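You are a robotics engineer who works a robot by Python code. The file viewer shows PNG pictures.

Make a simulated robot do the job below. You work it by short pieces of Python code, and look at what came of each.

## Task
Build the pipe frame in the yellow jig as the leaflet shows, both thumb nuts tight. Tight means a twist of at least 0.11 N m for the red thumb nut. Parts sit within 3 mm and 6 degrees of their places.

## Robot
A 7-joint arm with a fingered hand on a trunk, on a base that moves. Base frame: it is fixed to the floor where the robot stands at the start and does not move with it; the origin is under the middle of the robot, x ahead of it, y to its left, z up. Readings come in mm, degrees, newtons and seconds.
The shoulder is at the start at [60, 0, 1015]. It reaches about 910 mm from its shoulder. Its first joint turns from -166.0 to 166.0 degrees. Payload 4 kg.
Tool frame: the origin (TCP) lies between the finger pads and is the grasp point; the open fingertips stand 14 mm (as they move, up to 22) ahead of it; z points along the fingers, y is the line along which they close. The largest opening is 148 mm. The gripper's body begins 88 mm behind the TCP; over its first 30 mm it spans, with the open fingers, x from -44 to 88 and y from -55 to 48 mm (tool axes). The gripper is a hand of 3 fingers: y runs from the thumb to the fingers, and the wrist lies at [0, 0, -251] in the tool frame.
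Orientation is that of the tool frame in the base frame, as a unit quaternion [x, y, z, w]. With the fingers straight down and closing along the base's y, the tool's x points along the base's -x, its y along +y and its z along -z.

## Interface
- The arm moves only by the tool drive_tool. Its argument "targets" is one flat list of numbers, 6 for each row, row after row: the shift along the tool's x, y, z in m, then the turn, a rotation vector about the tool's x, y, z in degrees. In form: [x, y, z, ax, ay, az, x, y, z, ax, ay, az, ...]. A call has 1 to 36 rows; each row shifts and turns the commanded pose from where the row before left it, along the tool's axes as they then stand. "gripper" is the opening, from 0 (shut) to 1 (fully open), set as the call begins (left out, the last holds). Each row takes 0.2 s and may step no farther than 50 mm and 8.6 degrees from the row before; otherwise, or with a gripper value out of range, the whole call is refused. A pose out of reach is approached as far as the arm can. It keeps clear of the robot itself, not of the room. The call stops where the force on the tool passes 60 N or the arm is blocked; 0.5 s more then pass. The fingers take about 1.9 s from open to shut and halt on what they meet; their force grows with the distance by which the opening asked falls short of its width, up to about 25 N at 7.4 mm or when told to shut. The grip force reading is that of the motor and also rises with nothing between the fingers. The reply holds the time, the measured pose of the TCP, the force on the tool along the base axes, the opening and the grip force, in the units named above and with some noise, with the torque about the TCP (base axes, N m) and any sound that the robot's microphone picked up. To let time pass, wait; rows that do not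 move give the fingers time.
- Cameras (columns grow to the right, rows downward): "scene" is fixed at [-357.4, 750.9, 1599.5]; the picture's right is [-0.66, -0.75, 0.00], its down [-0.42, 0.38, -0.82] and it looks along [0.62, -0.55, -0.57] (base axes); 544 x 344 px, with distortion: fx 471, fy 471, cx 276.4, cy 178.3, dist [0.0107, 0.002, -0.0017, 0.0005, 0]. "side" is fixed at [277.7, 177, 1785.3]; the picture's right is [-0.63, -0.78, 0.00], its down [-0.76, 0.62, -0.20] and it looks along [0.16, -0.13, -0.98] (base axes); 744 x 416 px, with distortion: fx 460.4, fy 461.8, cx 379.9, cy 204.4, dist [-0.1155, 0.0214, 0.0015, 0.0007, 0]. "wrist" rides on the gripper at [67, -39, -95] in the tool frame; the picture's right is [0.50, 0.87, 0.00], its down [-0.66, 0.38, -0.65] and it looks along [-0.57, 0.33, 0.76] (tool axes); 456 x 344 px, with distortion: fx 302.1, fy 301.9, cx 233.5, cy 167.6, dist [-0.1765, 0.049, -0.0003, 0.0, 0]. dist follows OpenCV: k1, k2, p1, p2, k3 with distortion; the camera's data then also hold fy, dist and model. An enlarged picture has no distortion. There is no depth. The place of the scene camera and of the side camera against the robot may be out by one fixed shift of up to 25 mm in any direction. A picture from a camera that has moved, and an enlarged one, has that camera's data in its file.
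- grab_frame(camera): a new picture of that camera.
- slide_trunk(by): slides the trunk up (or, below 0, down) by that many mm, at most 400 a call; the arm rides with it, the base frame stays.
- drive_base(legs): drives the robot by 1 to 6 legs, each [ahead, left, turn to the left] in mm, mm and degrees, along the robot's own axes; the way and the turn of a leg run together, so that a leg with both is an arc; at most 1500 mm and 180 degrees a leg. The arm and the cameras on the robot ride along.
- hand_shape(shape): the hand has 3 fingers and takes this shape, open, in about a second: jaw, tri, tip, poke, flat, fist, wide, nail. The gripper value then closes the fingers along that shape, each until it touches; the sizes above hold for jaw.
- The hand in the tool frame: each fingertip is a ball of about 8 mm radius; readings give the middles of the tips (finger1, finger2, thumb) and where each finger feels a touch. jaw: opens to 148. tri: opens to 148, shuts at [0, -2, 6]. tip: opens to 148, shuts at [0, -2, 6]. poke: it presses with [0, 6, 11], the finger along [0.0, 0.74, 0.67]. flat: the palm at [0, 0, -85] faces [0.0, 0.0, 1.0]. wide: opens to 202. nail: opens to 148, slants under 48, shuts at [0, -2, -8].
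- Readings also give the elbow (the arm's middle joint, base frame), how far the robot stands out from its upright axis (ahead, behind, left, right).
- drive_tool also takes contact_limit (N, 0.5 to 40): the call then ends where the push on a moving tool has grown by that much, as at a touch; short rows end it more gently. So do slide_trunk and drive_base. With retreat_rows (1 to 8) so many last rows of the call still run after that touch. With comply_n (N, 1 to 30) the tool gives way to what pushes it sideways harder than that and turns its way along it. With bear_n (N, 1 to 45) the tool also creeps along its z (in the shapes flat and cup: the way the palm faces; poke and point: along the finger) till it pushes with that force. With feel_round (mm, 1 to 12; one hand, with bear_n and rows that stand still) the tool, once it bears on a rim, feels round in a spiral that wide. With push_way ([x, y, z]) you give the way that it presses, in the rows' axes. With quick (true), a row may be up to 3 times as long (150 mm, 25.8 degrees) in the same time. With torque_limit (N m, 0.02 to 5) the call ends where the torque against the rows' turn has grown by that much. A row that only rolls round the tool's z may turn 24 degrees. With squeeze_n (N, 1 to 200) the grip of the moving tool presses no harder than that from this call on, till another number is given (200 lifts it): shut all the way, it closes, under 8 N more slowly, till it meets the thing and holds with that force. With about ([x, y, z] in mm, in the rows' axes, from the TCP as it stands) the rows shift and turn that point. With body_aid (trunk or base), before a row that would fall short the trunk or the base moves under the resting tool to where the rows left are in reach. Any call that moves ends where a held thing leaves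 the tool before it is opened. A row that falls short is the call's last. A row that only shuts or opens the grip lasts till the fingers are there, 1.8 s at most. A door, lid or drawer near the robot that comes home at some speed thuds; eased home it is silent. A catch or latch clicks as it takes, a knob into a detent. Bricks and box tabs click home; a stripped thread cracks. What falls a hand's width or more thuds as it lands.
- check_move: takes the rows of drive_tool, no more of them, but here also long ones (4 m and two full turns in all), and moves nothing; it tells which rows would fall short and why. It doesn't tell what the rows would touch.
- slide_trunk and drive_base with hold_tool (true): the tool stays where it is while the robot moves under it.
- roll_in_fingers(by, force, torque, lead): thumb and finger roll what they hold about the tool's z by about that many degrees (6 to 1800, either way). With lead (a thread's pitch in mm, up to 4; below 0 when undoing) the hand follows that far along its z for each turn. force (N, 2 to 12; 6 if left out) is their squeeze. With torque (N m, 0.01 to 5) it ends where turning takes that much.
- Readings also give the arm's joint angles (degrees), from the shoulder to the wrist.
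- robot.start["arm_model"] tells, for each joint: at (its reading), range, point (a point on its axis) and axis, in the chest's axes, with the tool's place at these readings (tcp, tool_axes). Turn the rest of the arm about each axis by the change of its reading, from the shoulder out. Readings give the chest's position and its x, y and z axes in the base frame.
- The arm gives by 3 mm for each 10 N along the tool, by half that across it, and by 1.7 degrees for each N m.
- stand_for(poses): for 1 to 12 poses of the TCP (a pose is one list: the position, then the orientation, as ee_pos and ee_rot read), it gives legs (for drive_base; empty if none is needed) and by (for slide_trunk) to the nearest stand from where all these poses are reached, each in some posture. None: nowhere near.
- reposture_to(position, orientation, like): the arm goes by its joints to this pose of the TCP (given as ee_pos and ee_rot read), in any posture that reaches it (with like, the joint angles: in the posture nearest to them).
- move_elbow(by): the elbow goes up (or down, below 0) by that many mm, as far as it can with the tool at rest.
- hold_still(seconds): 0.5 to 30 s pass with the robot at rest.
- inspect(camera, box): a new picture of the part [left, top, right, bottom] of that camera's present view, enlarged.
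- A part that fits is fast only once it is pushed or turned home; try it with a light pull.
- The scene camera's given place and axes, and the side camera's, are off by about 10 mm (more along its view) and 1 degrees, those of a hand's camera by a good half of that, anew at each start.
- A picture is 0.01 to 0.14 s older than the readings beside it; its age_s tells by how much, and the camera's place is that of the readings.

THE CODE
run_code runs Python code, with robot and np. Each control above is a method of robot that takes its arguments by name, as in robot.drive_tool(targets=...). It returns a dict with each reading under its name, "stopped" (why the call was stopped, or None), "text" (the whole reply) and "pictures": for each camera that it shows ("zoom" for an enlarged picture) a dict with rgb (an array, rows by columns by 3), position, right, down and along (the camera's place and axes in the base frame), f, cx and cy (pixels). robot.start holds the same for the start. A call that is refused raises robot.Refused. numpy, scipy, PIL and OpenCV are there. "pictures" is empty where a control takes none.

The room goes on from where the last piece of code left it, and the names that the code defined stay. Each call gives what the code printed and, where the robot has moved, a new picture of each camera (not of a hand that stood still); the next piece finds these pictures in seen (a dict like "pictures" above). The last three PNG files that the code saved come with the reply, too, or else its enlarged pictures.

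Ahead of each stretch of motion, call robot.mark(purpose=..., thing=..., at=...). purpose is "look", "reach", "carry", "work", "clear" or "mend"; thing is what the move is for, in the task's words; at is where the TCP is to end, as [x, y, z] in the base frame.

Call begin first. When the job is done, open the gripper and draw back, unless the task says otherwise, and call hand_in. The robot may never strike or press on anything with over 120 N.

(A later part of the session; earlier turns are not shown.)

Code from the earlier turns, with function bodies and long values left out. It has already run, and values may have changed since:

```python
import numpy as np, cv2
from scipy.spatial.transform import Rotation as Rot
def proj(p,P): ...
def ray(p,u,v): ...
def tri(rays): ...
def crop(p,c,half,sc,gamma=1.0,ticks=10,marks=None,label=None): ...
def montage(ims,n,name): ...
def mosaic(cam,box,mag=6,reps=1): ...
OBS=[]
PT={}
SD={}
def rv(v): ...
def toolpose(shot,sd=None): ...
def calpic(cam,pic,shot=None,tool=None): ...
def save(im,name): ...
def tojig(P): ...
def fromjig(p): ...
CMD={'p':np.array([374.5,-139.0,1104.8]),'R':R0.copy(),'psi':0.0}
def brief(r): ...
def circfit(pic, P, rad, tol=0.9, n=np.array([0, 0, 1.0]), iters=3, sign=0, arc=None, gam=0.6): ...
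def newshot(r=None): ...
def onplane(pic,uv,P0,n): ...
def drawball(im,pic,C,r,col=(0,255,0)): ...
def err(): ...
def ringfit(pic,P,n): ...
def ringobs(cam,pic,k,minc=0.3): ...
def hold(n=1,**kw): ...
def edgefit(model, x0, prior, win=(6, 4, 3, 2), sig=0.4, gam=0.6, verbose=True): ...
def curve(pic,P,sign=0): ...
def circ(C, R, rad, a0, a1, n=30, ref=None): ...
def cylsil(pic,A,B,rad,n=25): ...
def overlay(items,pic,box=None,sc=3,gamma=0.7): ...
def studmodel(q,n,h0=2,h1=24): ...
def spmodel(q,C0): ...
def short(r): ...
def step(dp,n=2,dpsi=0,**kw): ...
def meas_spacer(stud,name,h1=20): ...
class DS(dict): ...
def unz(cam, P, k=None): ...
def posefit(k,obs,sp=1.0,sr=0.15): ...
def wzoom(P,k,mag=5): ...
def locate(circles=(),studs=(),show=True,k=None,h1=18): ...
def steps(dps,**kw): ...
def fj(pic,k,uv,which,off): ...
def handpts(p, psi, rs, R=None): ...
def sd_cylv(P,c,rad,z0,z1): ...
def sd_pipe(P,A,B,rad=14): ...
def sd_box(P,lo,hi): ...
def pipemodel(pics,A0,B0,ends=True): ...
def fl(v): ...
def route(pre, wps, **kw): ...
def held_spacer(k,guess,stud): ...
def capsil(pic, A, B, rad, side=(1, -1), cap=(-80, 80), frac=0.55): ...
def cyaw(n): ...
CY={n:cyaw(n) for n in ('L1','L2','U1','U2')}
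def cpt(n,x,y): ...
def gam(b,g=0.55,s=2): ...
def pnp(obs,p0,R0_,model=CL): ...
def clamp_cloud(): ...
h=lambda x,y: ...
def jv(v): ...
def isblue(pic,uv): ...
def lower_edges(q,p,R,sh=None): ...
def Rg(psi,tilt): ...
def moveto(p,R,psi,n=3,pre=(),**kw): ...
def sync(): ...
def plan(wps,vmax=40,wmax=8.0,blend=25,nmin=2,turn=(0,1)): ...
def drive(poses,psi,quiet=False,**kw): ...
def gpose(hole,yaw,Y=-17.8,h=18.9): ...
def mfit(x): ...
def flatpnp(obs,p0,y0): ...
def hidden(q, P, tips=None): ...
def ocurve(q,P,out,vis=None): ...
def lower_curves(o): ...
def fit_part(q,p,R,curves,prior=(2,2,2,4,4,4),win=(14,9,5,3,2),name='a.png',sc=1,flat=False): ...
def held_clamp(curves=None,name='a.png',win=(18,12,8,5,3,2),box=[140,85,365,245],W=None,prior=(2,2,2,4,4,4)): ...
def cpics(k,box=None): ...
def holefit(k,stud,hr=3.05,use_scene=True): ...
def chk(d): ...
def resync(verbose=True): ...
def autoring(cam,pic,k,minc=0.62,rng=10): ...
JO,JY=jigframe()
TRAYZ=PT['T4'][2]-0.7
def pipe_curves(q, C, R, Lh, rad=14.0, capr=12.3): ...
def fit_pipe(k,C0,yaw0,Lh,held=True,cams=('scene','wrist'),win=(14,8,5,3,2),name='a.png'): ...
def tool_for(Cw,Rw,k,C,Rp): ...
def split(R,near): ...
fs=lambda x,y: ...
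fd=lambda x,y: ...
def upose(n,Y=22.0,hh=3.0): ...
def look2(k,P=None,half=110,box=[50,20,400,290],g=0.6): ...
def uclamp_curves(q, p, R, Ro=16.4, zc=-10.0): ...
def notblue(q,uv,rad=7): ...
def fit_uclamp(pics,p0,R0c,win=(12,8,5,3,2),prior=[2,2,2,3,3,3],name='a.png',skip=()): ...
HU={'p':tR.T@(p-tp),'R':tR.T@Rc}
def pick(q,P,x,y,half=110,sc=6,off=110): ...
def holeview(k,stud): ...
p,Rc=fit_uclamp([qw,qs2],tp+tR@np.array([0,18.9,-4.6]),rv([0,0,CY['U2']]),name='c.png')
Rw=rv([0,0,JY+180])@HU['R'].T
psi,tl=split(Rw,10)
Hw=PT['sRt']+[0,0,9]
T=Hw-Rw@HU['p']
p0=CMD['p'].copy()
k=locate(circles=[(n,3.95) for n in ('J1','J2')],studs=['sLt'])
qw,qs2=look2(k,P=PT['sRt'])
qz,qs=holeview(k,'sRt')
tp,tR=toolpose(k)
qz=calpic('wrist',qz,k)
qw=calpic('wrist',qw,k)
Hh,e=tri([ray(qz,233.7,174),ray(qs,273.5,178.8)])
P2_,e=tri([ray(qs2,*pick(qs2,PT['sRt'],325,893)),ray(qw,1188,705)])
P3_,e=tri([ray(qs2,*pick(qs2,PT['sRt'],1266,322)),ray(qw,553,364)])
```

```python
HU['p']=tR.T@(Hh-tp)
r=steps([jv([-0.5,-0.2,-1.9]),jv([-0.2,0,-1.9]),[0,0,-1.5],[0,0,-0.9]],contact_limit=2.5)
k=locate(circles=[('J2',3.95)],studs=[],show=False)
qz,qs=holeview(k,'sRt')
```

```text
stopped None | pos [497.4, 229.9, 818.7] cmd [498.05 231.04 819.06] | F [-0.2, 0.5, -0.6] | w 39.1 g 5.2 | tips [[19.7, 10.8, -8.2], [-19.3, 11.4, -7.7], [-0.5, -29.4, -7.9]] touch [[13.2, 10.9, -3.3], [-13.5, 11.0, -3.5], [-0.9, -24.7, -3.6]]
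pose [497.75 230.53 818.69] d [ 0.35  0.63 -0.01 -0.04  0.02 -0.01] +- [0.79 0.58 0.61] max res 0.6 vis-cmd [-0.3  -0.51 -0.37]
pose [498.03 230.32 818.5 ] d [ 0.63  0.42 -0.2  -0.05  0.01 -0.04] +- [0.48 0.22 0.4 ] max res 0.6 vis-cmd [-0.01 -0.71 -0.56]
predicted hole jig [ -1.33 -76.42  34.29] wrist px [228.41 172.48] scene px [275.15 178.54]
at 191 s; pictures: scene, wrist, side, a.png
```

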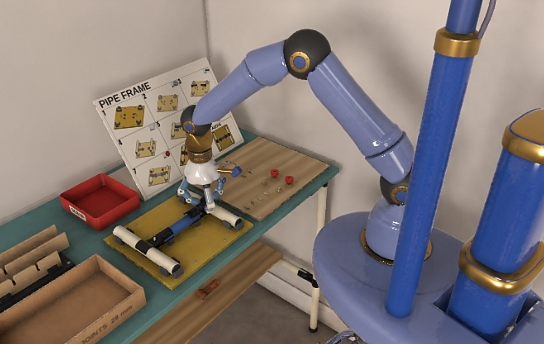

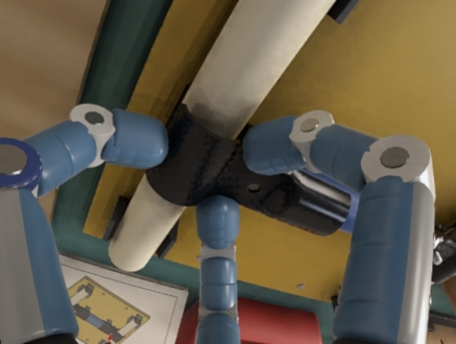

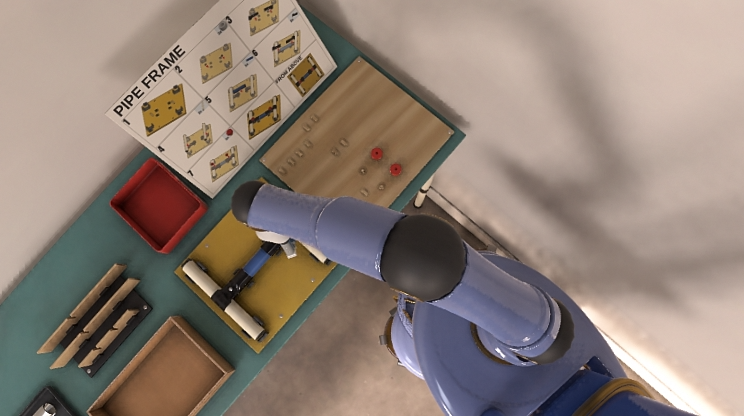

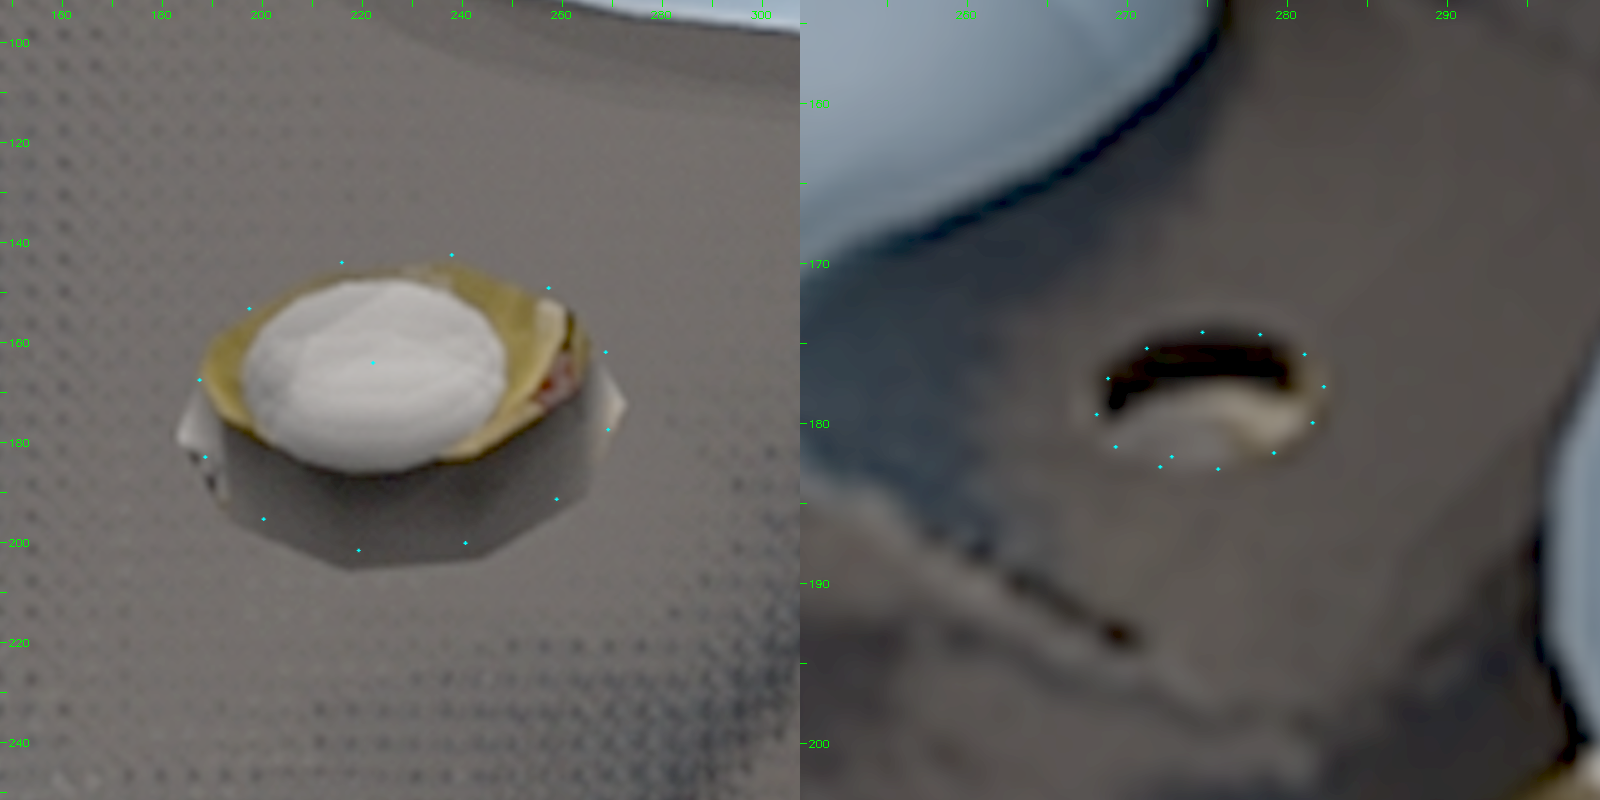

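```python
Hh,e=tri([ray(qz,228,175),ray(qs,275.2,178.6)]); St,e2=tri([ray(qz,222.6,166.5),ray(qs,272.7,182.2)])
dd=tojig(St)-tojig(Hh); print('hole',tojig(Hh),e,'stud',tojig(St),e2,'stud-hole',dd)
assert np.hypot(*dd[:2])<1.8
r=steps([jv([dd[0]*0.85,dd[1]*0.85,-0.3]),[0,0,-1.0],[0,0,-1.4],[0,0,-1.4],[0,0,-1.4],[0,0,-1.3],[0,0,-1.2],[0,0,-0.8]],contact_limit=2.5)
if r['stopped']: resync()
k=locate(circles=[('J2',3.95)],studs=[],show=False)
qw,qs2=look2(k,P=PT['sRt'])
tp,tR=toolpose(k); print(tojig(tp+tR@HU['p']))
```

```text
hole [ -1.29 -76.4   34.36] [0.1112082407111622, 0.11120824071106032] stud [  0.02 -75.86  32.03] [0.10272073650907028, 0.10272073650918866] stud-hole [ 1.31  0.54 -2.33]
stopped None | pos [497.6, 230.5, 810.1] cmd [499.06 231.68 810.26] | F [-0.1, 0.5, -0.2] | w 39.1 g 5.3 | tips [[19.7, 10.8, -8.2], [-19.3, 11.4, -7.7], [-0.5, -29.4, -7.9]] touch [[13.7, 11.6, -4.2], [-14.4, 11.7, -4.4], [-0.7, -23.4, -3.8]]
pose [498.47 230.63 811.22] d [ 0.87  0.13  1.12  0.    0.06 -0.01] +- [0.87 0.6  0.68] max res 1.1 vis-cmd [-0.59 -1.04  0.96]
pose [498.94 230.37 810.94] d [ 1.34 -0.13  0.84 -0.    0.03 -0.05] +- [0.5  0.22 0.41] max res 1.3 vis-cmd [-0.13 -1.31  0.68]
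[ -0.43 -76.53  26.75]
at 193 s; pictures: scene, wrist, side, a.png, b.png
```

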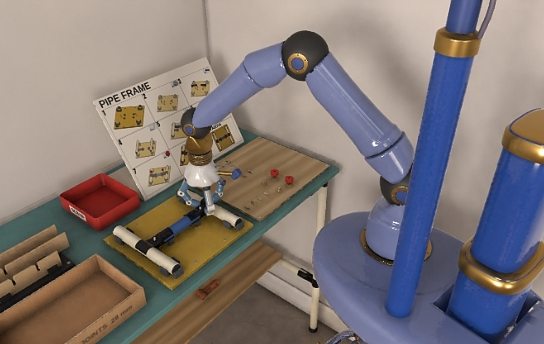

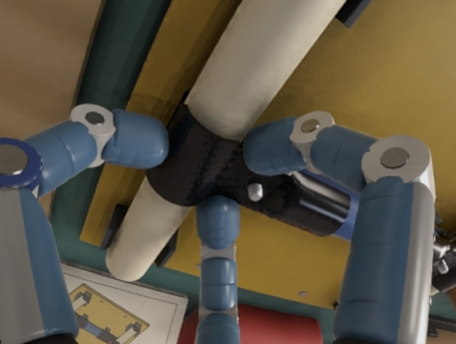

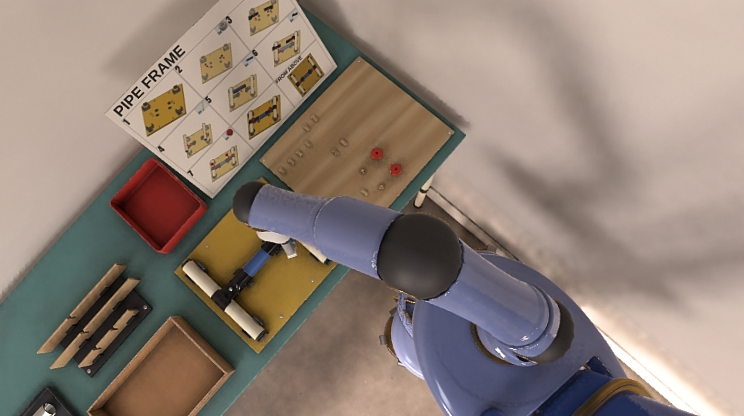

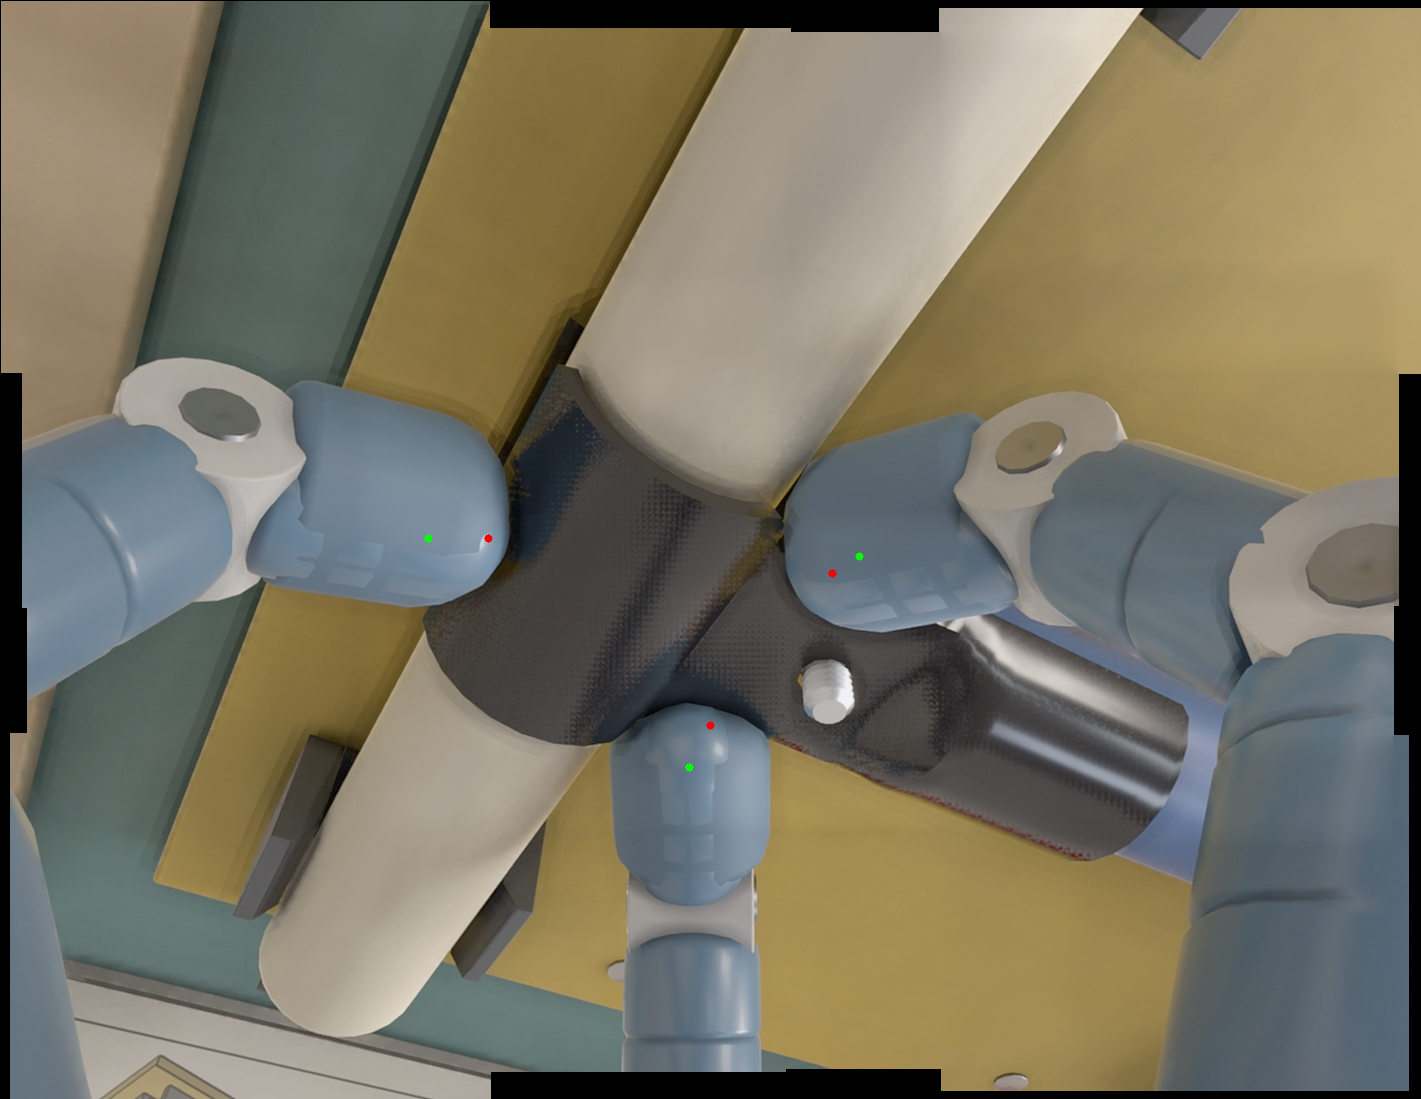

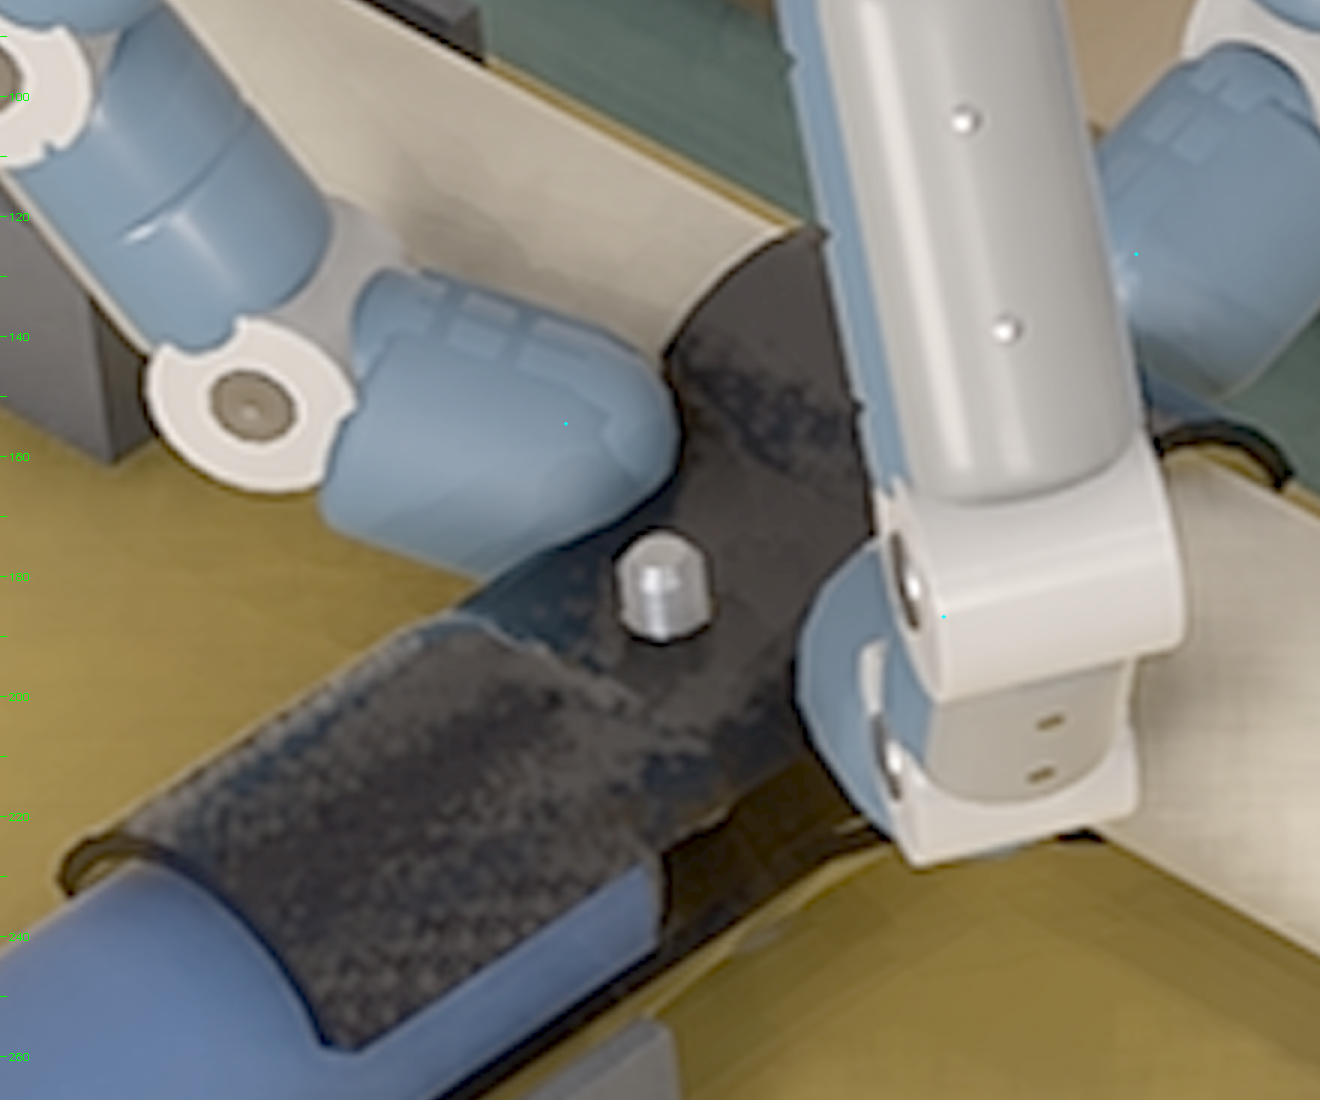

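```python
robot.mark(purpose="clear",thing="second upper clamp half",at=list(CMD['p']+[0,0,42]))
r=steps([[0,0,0],[0,0,0],[0,0,1],[0,0,4],[0,0,10],[0,0,15],[0,0,12]],gripper=52/148)
GN=PT['nutB'].copy(); GN[2]=TRAYZ+22.8
robot.mark(purpose="reach",thing="first red thumb nut",at=list(GN))
last=robot.hand_shape(shape='tip'); short(last)
p0=CMD['p'].copy()
r=route([],[np.r_[(p0[:2]+GN[:2])/2,858],np.r_[GN[:2],852],(GN+[0,0,23],JY,0)],vmax=32,blend=22,gripper=42/148)
k=locate(circles=[('nutA',2.88),('nutB',2.88)],studs=[])
tp,tR=toolpose(k); print('nut in tool',tR.T@(PT['nutB']-tp),'h',tp[2]-TRAYZ)
u=unz('scene',PT['sRt']); Ms=mosaic('scene',[u[0]-45,u[1]-28,u[0]+45,u[1]+28],reps=2); qs=calpic('scene',Ms); qs['cam']='scene'
u=unz('side',PT['sRt']); Md=mosaic('side',[u[0]-62,u[1]-34,u[0]+62,u[1]+34],reps=2); qd=calpic('side',Md)
p,Rc=fit_uclamp([qs,qd],fromjig([0,-75.9,25.8]),rv([0,0,JY+180]),name='c.png',win=(4,3,2),prior=[.5,.5,1,2,2,2])
print('right upper: rot',np.degrees(Rot.from_matrix(rv([0,0,-JY-180])@Rc).as_rotvec()),'hole jig',tojig(p))
qw,qs2=look2(k,P=PT['nutB'])
```

```text
stopped None | pos [499.3, 231.5, 852.4] cmd [499.06 231.68 852.26] | F [0.1, -0.1, 0.2] | w 51.8 g 0.1 | tips [[29.4, 17.0, -5.9], [-29.1, 17.3, -6.0], [0.2, -34.0, -5.3]] touch None
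stopped None | pos [499.3, 231.5, 852.1] cmd [499.06 231.68 852.26] | F [0.2, -1.1, 0.7] | w 140.3 g 0.0 | tips [[71.3, 40.5, 5.2], [-70.2, 41.4, 5.4], [-0.1, -80.0, 6.5]] touch None
11 rows
stopped None | pos [509.2, -22.2, 832.9] cmd [508.28 -20.79 832.07] | F [0.7, 0.6, -0.8] | w 42.2 g 0.1 | tips [[23.1, 14.3, 5.4], [-23.6, 13.4, 6.4], [0.2, -30.0, 6.3]] touch None
joints [1.9, 29.6, -1.1, 106.1, 0.6, 44.5, -103.4]
pose [509.26 -22.08 832.84] d [ 0.06  0.12 -0.06 -0.01  0.   -0.  ] +- [0.73 0.67 0.55] max res 0.1 vis-cmd [ 0.99 -1.29  0.77]
pose [508.92 -21.62 832.75] d [-0.28  0.58 -0.15  0.04  0.1   0.48] +- [0.09 0.12 0.22] max res 3.2 vis-cmd [ 0.64 -0.83  0.67]
nut in tool [ 0.39  0.96 25.4 ] h 46.47144090784741
fit [ 0.31 -0.14 -0.87  0.47 -1.12  0.18] +- [0.03 0.05 0.07 0.17 0.26 0.07] med 0.22858941523890422
right upper: rot [-0.27  1.18  0.18] hole jig [  0.28 -76.09  24.93]
at 199 s; pictures: scene, wrist, side, c.png, a.png, b.png
```

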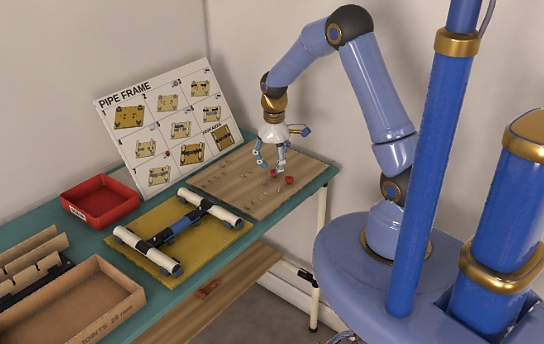

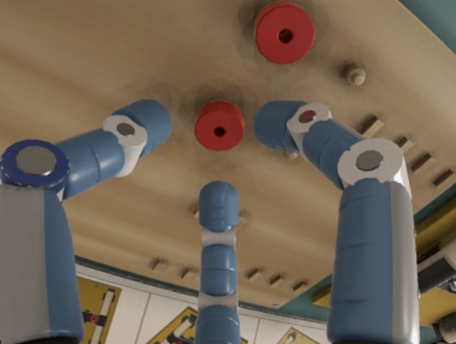

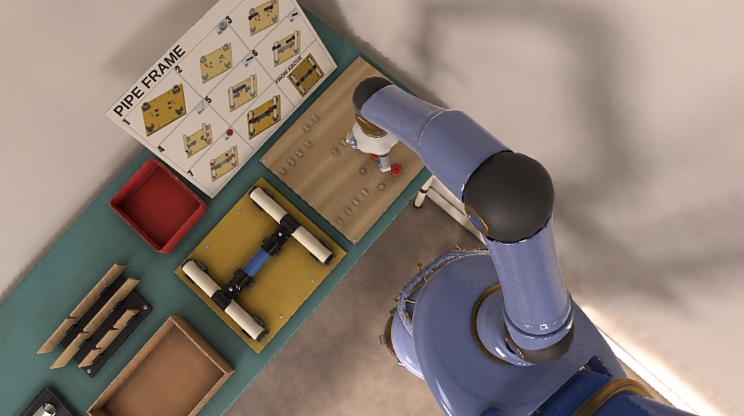

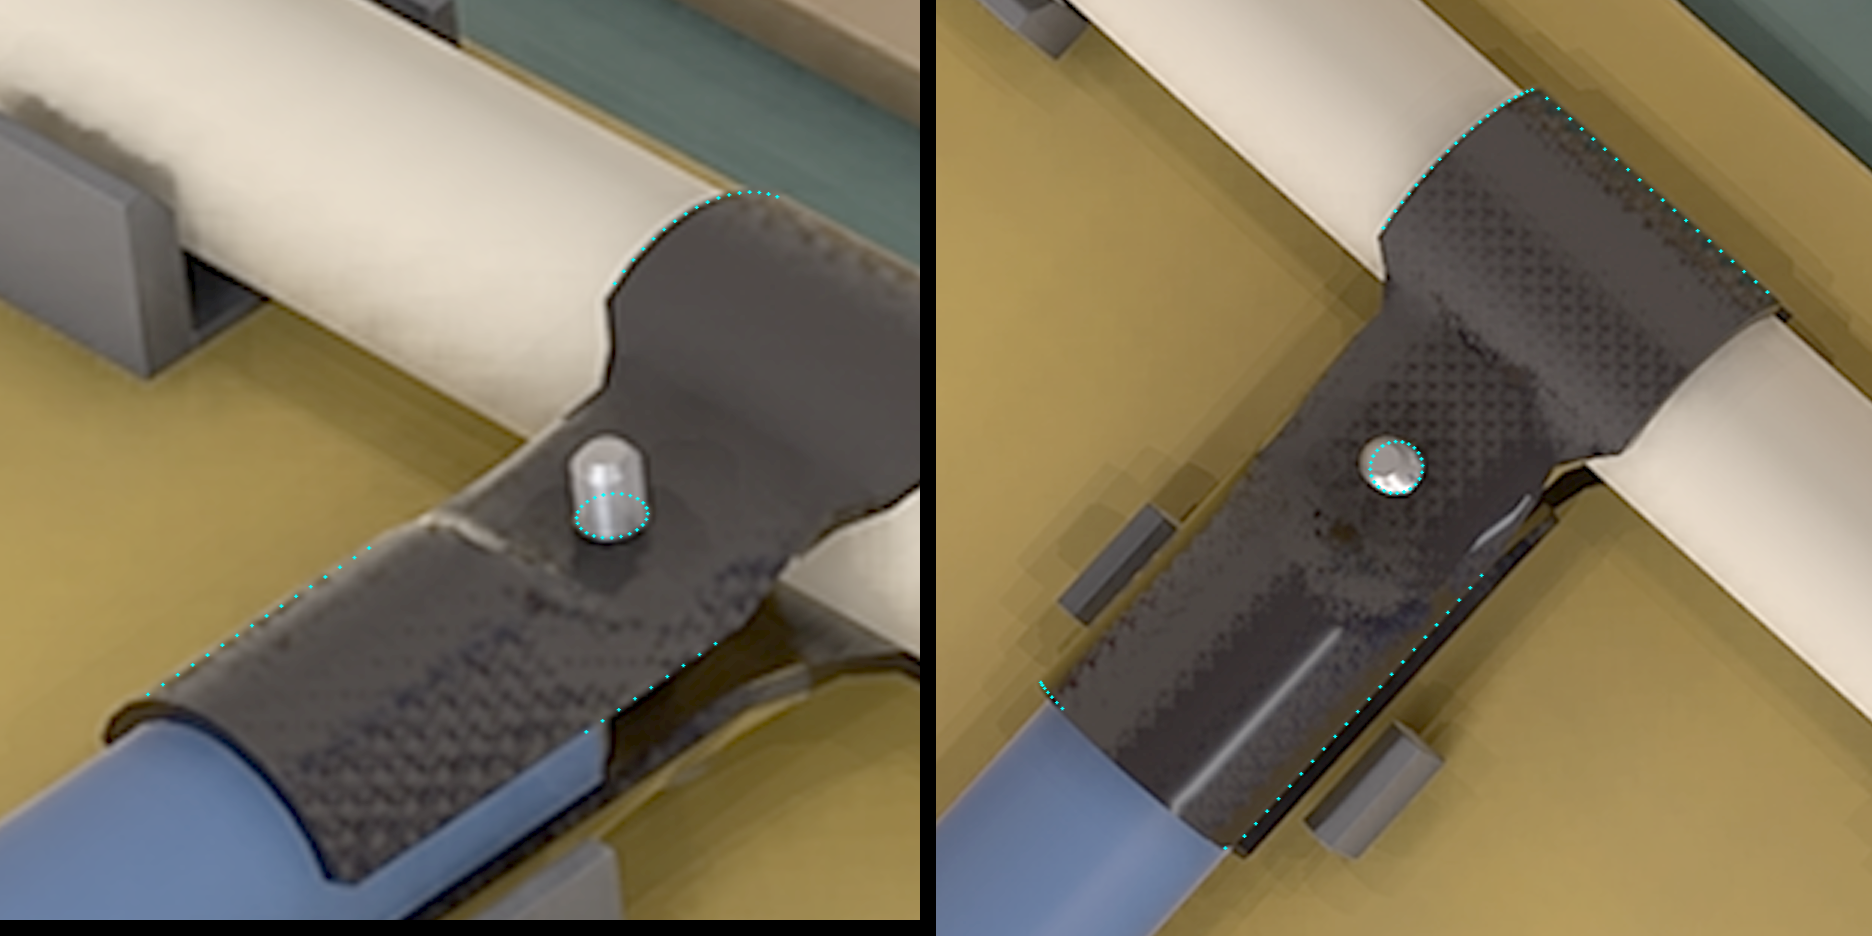

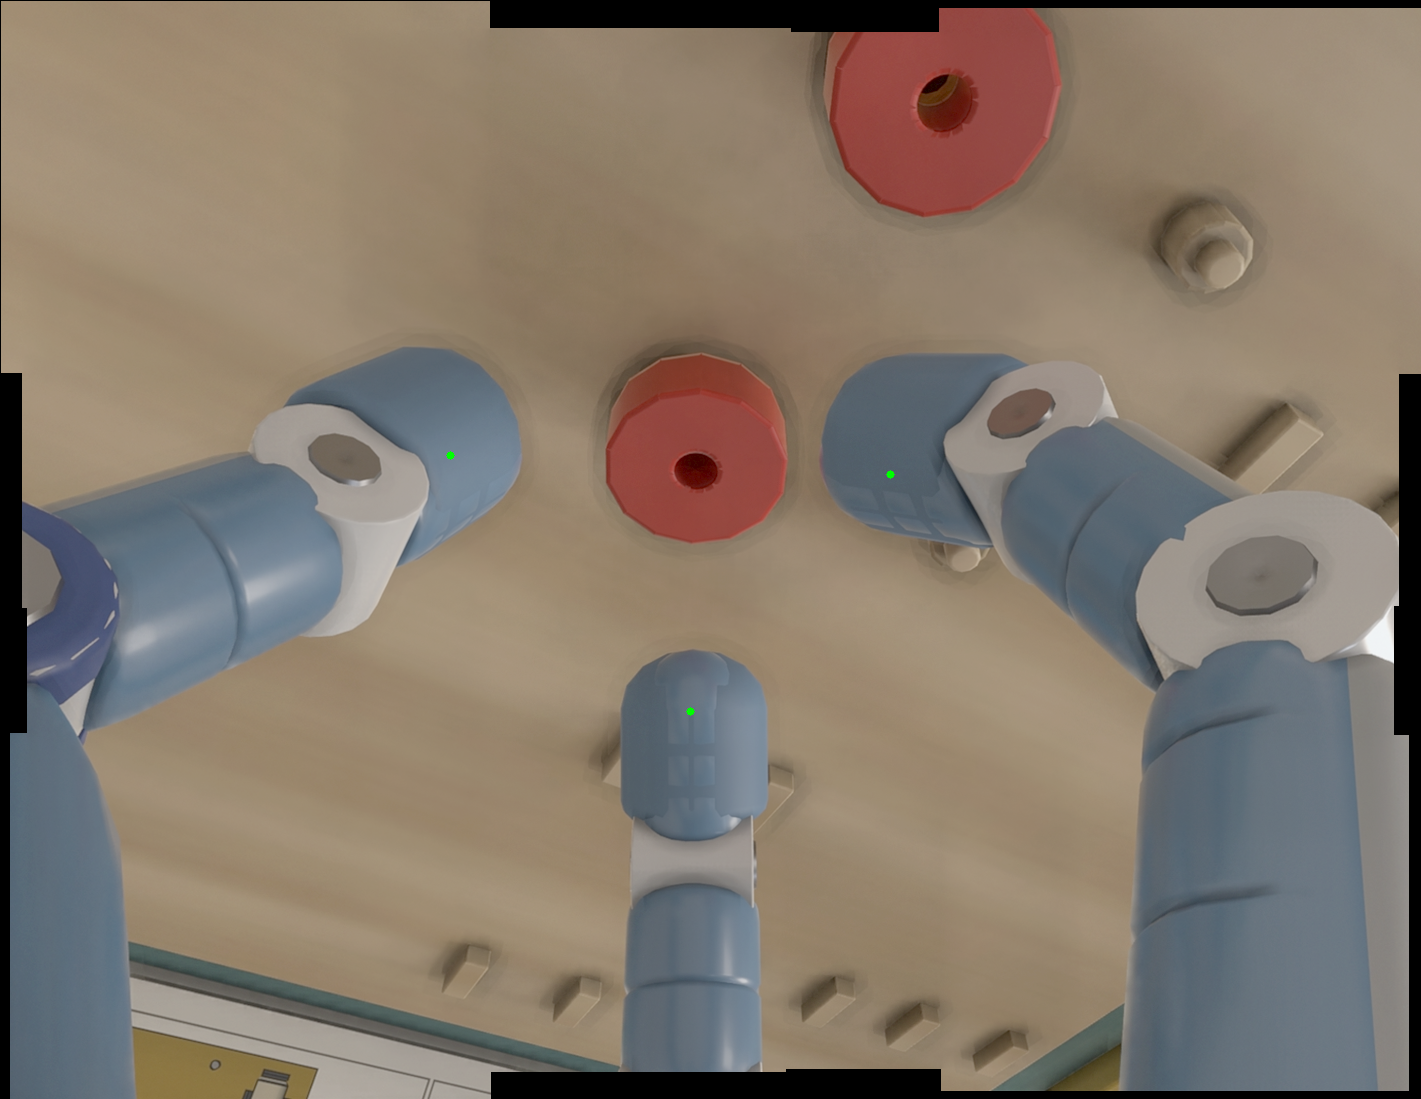

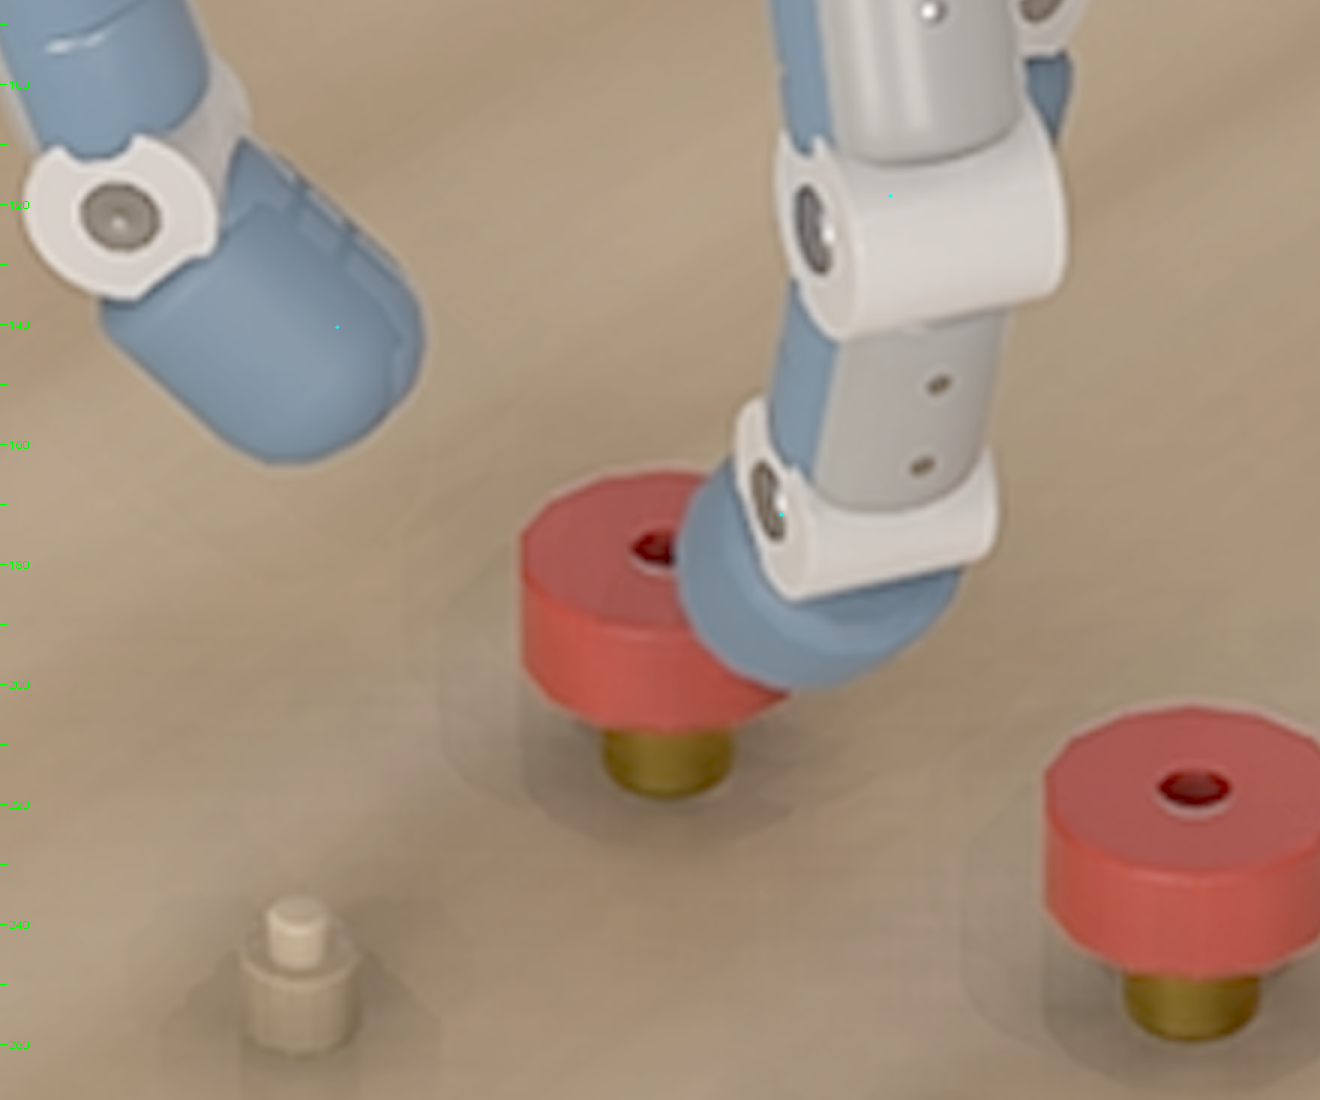

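```python
d=tR@np.array([0.3,1.5,0])
r=steps([d*0.6+[0,0,-5],d*0.4+[0,0,-8],[0,0,-5],[0,0,-2.5],[0,0,-1]])
OBS[:]=[o for o in OBS if not(o[2]=='nutA' and o[1]==k)]
k=locate(circles=[('nutB',2.88)],studs=[])
tp,tR=toolpose(k); print('nut in tool',tR.T@(PT['nutB']-tp),'h',tp[2]-TRAYZ)
```

```text
stopped None | pos [507.7, -21.6, 809.9] cmd [507.71 -19.37 810.57] | F [-0.1, 0.7, -0.3] | w 42.8 g 0.0 | tips [[25.0, 14.3, 5.8], [-24.4, 15.2, 6.1], [0.1, -28.6, 6.4]] touch None
pose [508.43 -20.94 810.1 ] d [ 0.73  0.66  0.2  -0.04  0.04 -0.01] +- [0.77 0.71 0.59] max res 0.7 vis-cmd [ 0.73 -1.57 -0.48]
pose [507.22 -19.28 811.25] d [-0.48  2.32  1.35  0.05 -0.05  0.01] +- [0.24 0.16 0.34] max res 2.3 vis-cmd [-0.49  0.09  0.67]
nut in tool [-0.78 -1.66  3.91] h 24.974586231546937
at 201 s; pictures: scene, wrist, side, loc.png
```

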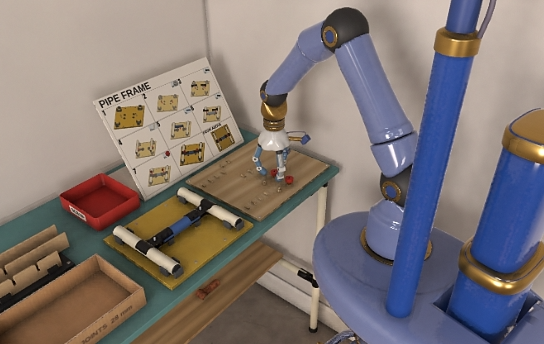

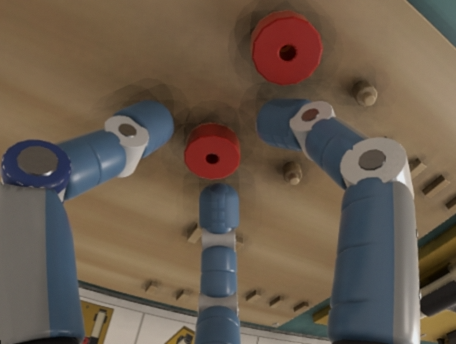

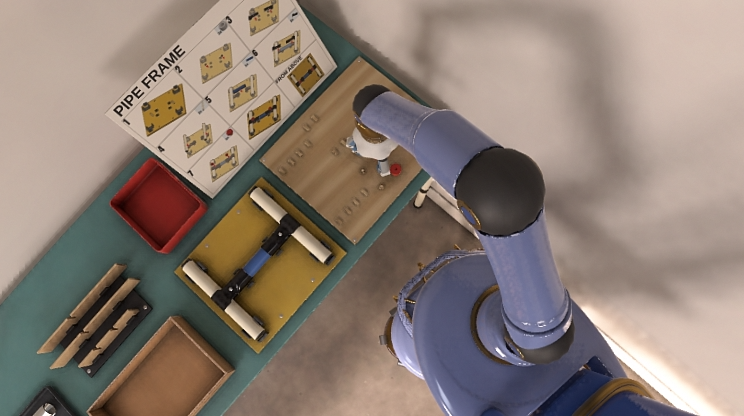

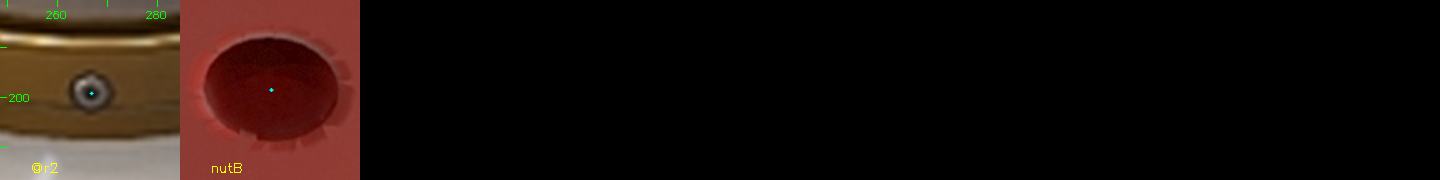

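```python
ND=dict(R=12.3,H=10.0,rb=5.4,L=21.0,rh=2.88)
def nut_curves(q,p,R,D=None):
    D=D or ND; o=R.T@(q['position']-p); a0=np.arctan2(o[1],o[0]); dh=np.hypot(o[0],o[1]); C={}
    cir=lambda r,z,a1,a2,n:np.c_[r*np.cos(a0+np.radians(np.linspace(a1,a2,n))),r*np.sin(a0+np.radians(np.linspace(a1,a2,n))),np.full(n,z)]
    C['hole']=cir(D['rh'],0,0,345,24); C['topfar']=cir(D['R']-0.15,-0.15,100,260,32); C['botnear']=cir(D['R']-0.15,-D['H']+0.15,-70,70,28)
    t=np.arccos(D['R']/dh)
    for s in (1,-1): C['side%d'%s]=np.c_[np.full(8,D['R']*np.cos(a0+s*t)),np.full(8,D['R']*np.sin(a0+s*t)),np.linspace(-1.5,-D['H']+1.5,8)]
    el=(o[2]+D['L'])/dh; zs=-D['H']-np.sqrt(D['R']**2-D['rb']**2)*el-0.5
    if zs>-D['L']+1.5:
        for s in (1,-1): C['boss%d'%s]=np.c_[np.full(6,D['rb']*np.cos(a0+s*np.pi/2)),np.full(6,D['rb']*np.sin(a0+s*np.pi/2)),np.linspace(zs,-D['L']+0.5,6)]
    if -D['H']-(D['R']-D['rb'])*el>-D['L']+1: C['bossbot']=cir(D['rb']-0.15,-D['L']+0.15,-70,70,14)
    return {n:p+c@R.T for n,c in C.items()}
def notfinger(q,uv,rad):
    im=q['rgb'].astype(int); m=((im[...,2]-im[...,0]>14)&(im[...,2]>50))|(im.sum(2)==0)
    m=cv2.morphologyEx(m.astype(np.uint8),cv2.MORPH_OPEN,np.ones((3,3),np.uint8)); m=cv2.dilate(m,np.ones((2*rad+1,2*rad+1),np.uint8))
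    H_,W_=m.shape; ok=(uv[:,0]>12)&(uv[:,0]<W_-12)&(uv[:,1]>12)&(uv[:,1]<H_-12); ok[ok]&=m[uv[ok,1].astype(int),uv[ok,0].astype(int)]==0
    red=((im[...,0]>1.7*im[...,1])&(im[...,0]>35))|((im[...,1]>1.7*im[...,2])&(im[...,0]>30)); red=cv2.dilate(red.astype(np.uint8),np.ones((4*rad+1,4*rad+1),np.uint8))
    ok[ok]&=red[uv[ok,1].astype(int),uv[ok,0].astype(int)]>0; return ok
def fit_nut(pics,p0,R0n=np.eye(3),win=(12,8,5,3,2),prior=[2,2,2,3,3],free=False,name='a.png',skip=()):
    keys=['R','H','rb','L','rh']
    def pose(x): return p0+x[:3],rv([x[3],x[4],0])@R0n,({n:ND[n]+v for n,v in zip(keys,x[5:])} if free else ND)
    vis=[{n:notfinger(q,proj(q,P),8 if q['f']<2000 else 2) for n,P in nut_curves(q,p0,R0n).items() if (i,n) not in skip} for i,q in enumerate(pics)]
    def m(x):
        p,R,D=pose(x); out=[]
        for q,vv in zip(pics,vis):
            Cn=nut_curves(q,p,R,D); C0=None
            for n,v in vv.items():
                if v.sum()<3: continue
                if n not in Cn: C0=C0 or nut_curves(q,p0,R0n); P=p+(C0[n]-p0)@R0n@R.T
                else: P=Cn[n]
                c=curve(q,P); out.append((q,c[1][v],c[2][v],0))
        return out
    x=edgefit(m,np.zeros(10 if free else 5),list(prior)+([.5,1,.5,1,.2] if free else []),win=win,gam=0.6); p,R,D=pose(x); ims=[]
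    for q in pics:
        uv=np.vstack([it[1] for it in m(x) if it[0] is q]); c=(uv.min(0)+uv.max(0))/2; hf=int((uv.max(0)-uv.min(0)).max()*0.75+12)
        ims.append(crop(q,c,hf,max(1,int(420/hf)),0.6,marks=uv,ticks=0))
    if name: montage(ims,2,name)
    return p,R,D
def nutpics(k,P,side=False):
    u=unz('wrist',P,k); qw=calpic('wrist',mosaic('wrist',[u[0]-55,u[1]-55,u[0]+55,u[1]+45],mag=6),k)
    u=unz('scene',P); out=[qw,calpic('scene',mosaic('scene',[u[0]-45,u[1]-28,u[0]+45,u[1]+28],reps=4))]
    return out
SD[k]=np.zeros(6); posefit(k,[o for o in OBS if o[1]==k and o[2][0]=='@'])
pA,RA,DA=fit_nut(nutpics(k,PT['nutA']),PT['nutA'],prior=[2,2,2,.01,.01],free=True,name='a.png'); print(pA-PT['nutA'],pA[2]-TRAYZ,DA)
```

```text
pose [508.43 -20.94 810.1 ] d [ 0.73  0.66  0.2  -0.04  0.04 -0.01] +- [0.77 0.71 0.59] max res 0.7 vis-cmd [ 0.73 -1.57 -0.48]
fit [ 0.43 -0.63 -0.65  0.    0.    0.15 -0.11  0.01  0.38 -0.05] +- [0.01 0.02 0.05 0.01 0.01 0.01 0.1  0.06 0.12 0.01] med 0.17349182643741312
[ 0.43 -0.63 -0.65] 20.391184974080147 {'R': np.float64(12.445073938118801), 'H': np.float64(9.885586437366776), 'rb': np.float64(5.413864353627605), 'L': np.float64(21.38240070588692), 'rh': np.float64(2.8347987058879385)}
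at 201 s; pictures: a.png
```

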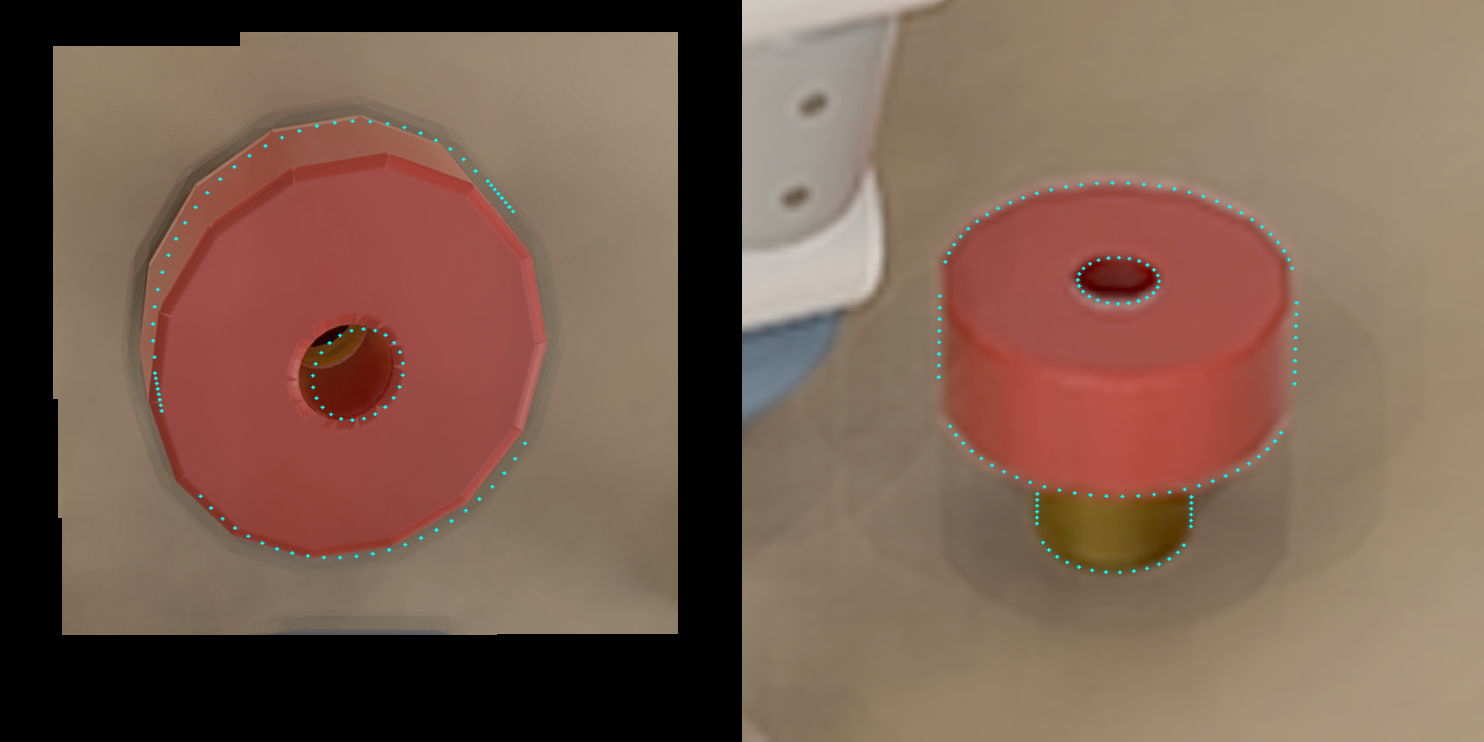

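```python
ND.update(R=12.35,H=10.0,rb=5.4,L=21.2,rh=2.85)
tp,tR=toolpose(k); qs_=nutpics(k,PT['nutB'])
pB,RB,_=fit_nut(qs_[:1],tp+tR@np.array([-0.8,-1.7,3.9]),prior=[2,2,2,.01,.01],name='a.png'); print('in tool',tR.T@(pB-tp))
```

```text
fit [-0.75 -0.51  1.13  0.   -0.  ] +- [0.03 0.02 0.05 0.01 0.01] med 0.39880098932852504
in tool [ 0.03 -2.08  2.77]
at 201 s; pictures: a.png
```

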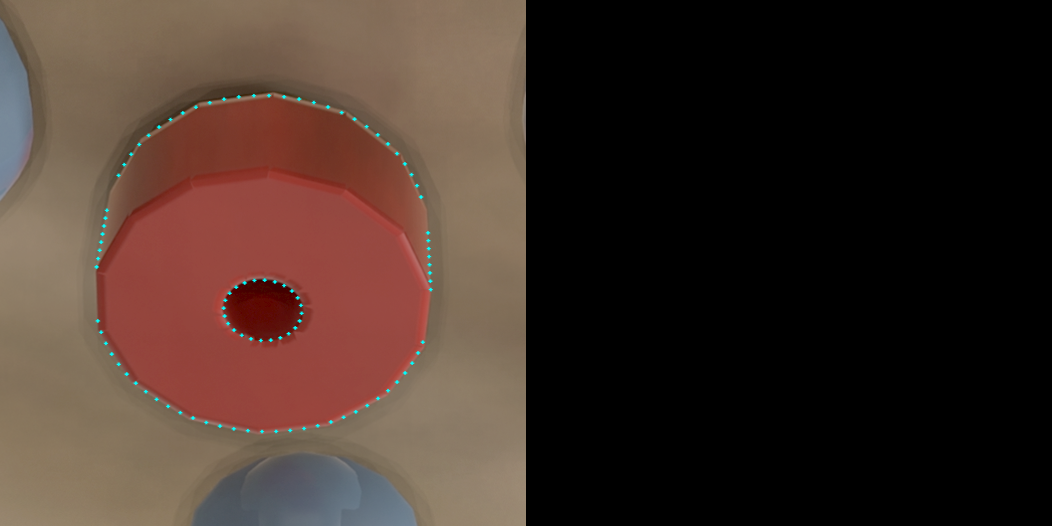

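```python
r=steps([tR@np.array([-0.2,-1.1,0.4]),[0,0,0]],gripper=0,squeeze_n=7)
for i in range(3):
    if r['grasp_force']>6: break
    r=hold(2,quiet=True); short(r)
k=locate(circles=[],studs=[],show=False); tp,tR=toolpose(k)
qs_=nutpics(k,tp+tR@np.array([0,-0.5,2.5]))
pB,RB,_=fit_nut(qs_[:1],tp+tR@np.array([0,-0.7,2.5]),prior=[2,2,2,3,3],name='a.png',win=(20,12,8,5,3,2)); print('in tool',tR.T@(pB-tp),'axis',tR.T@RB[:,2])
```

```text
stopped None | pos [509.2, -21.4, 811.0] cmd [508.09 -20.42 810.18] | F [0.9, -0.5, 0.5] | w 23.0 g 0.0 | tips [[17.8, 10.1, 6.5], [-16.4, 9.0, 7.0], [0.3, -19.9, 6.4]] touch [[11.5, 5.8, 6.0], [-10.8, 5.0, 7.1], [1.2, -13.6, 6.0]]
stopped None | pos [509.1, -21.3, 810.9] cmd [508.09 -20.42 810.18] | F [0.53, 0.32, 0.04] | w 22.0 g 5.1 | tips [[15.2, 10.1, 5.9], [-15.2, 7.4, 5.9], [0.2, -19.4, 5.6]] touch [[10.9, 5.9, 4.9], [-10.9, 5.5, 6.5], [2.1, -13.7, 5.8]]
stopped None | pos [509.2, -21.3, 811.0] cmd [508.09 -20.42 810.18] | F [0.26, 0.3, -0.27] | w 21.7 g 4.5 | tips [[15.4, 9.8, 5.4], [-15.2, 7.4, 5.9], [0.2, -19.4, 5.6]] touch [[11.1, 6.5, 5.8], [-9.9, 4.3, 5.6], [1.2, -13.4, 5.9]]
stopped None | pos [509.2, -21.3, 811.0] cmd [508.09 -20.42 810.18] | F [0.24, 0.05, -0.05] | w 21.3 g 4.6 | tips [[15.4, 9.8, 5.4], [-14.9, 9.6, 5.5], [0.2, -19.4, 5.6]] touch [[10.8, 5.9, 5.4], [-10.7, 5.4, 6.1], [1.0, -13.0, 6.1]]
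pose [509.09 -20.86 810.3 ] d [-0.11  0.44 -0.7  -0.03 -0.01 -0.  ] +- [0.74 0.69 0.58] max res 0.7 vis-cmd [ 0.99 -0.44  0.12]
pose [509.09 -20.86 810.3 ] d [-0.11  0.44 -0.7  -0.03 -0.01 -0.  ] +- [0.74 0.69 0.58] max res 0.7 vis-cmd [ 0.99 -0.44  0.12]
fit [-1.55 -0.54  0.64 -0.11  0.72] +- [0.04 0.04 0.07 0.12 0.11] med 0.11893792768497909
in tool [ 1.62 -0.96  1.86] axis [-0.01 -0.   -1.  ]
at 204 s; pictures: scene, wrist, side, a.png
```

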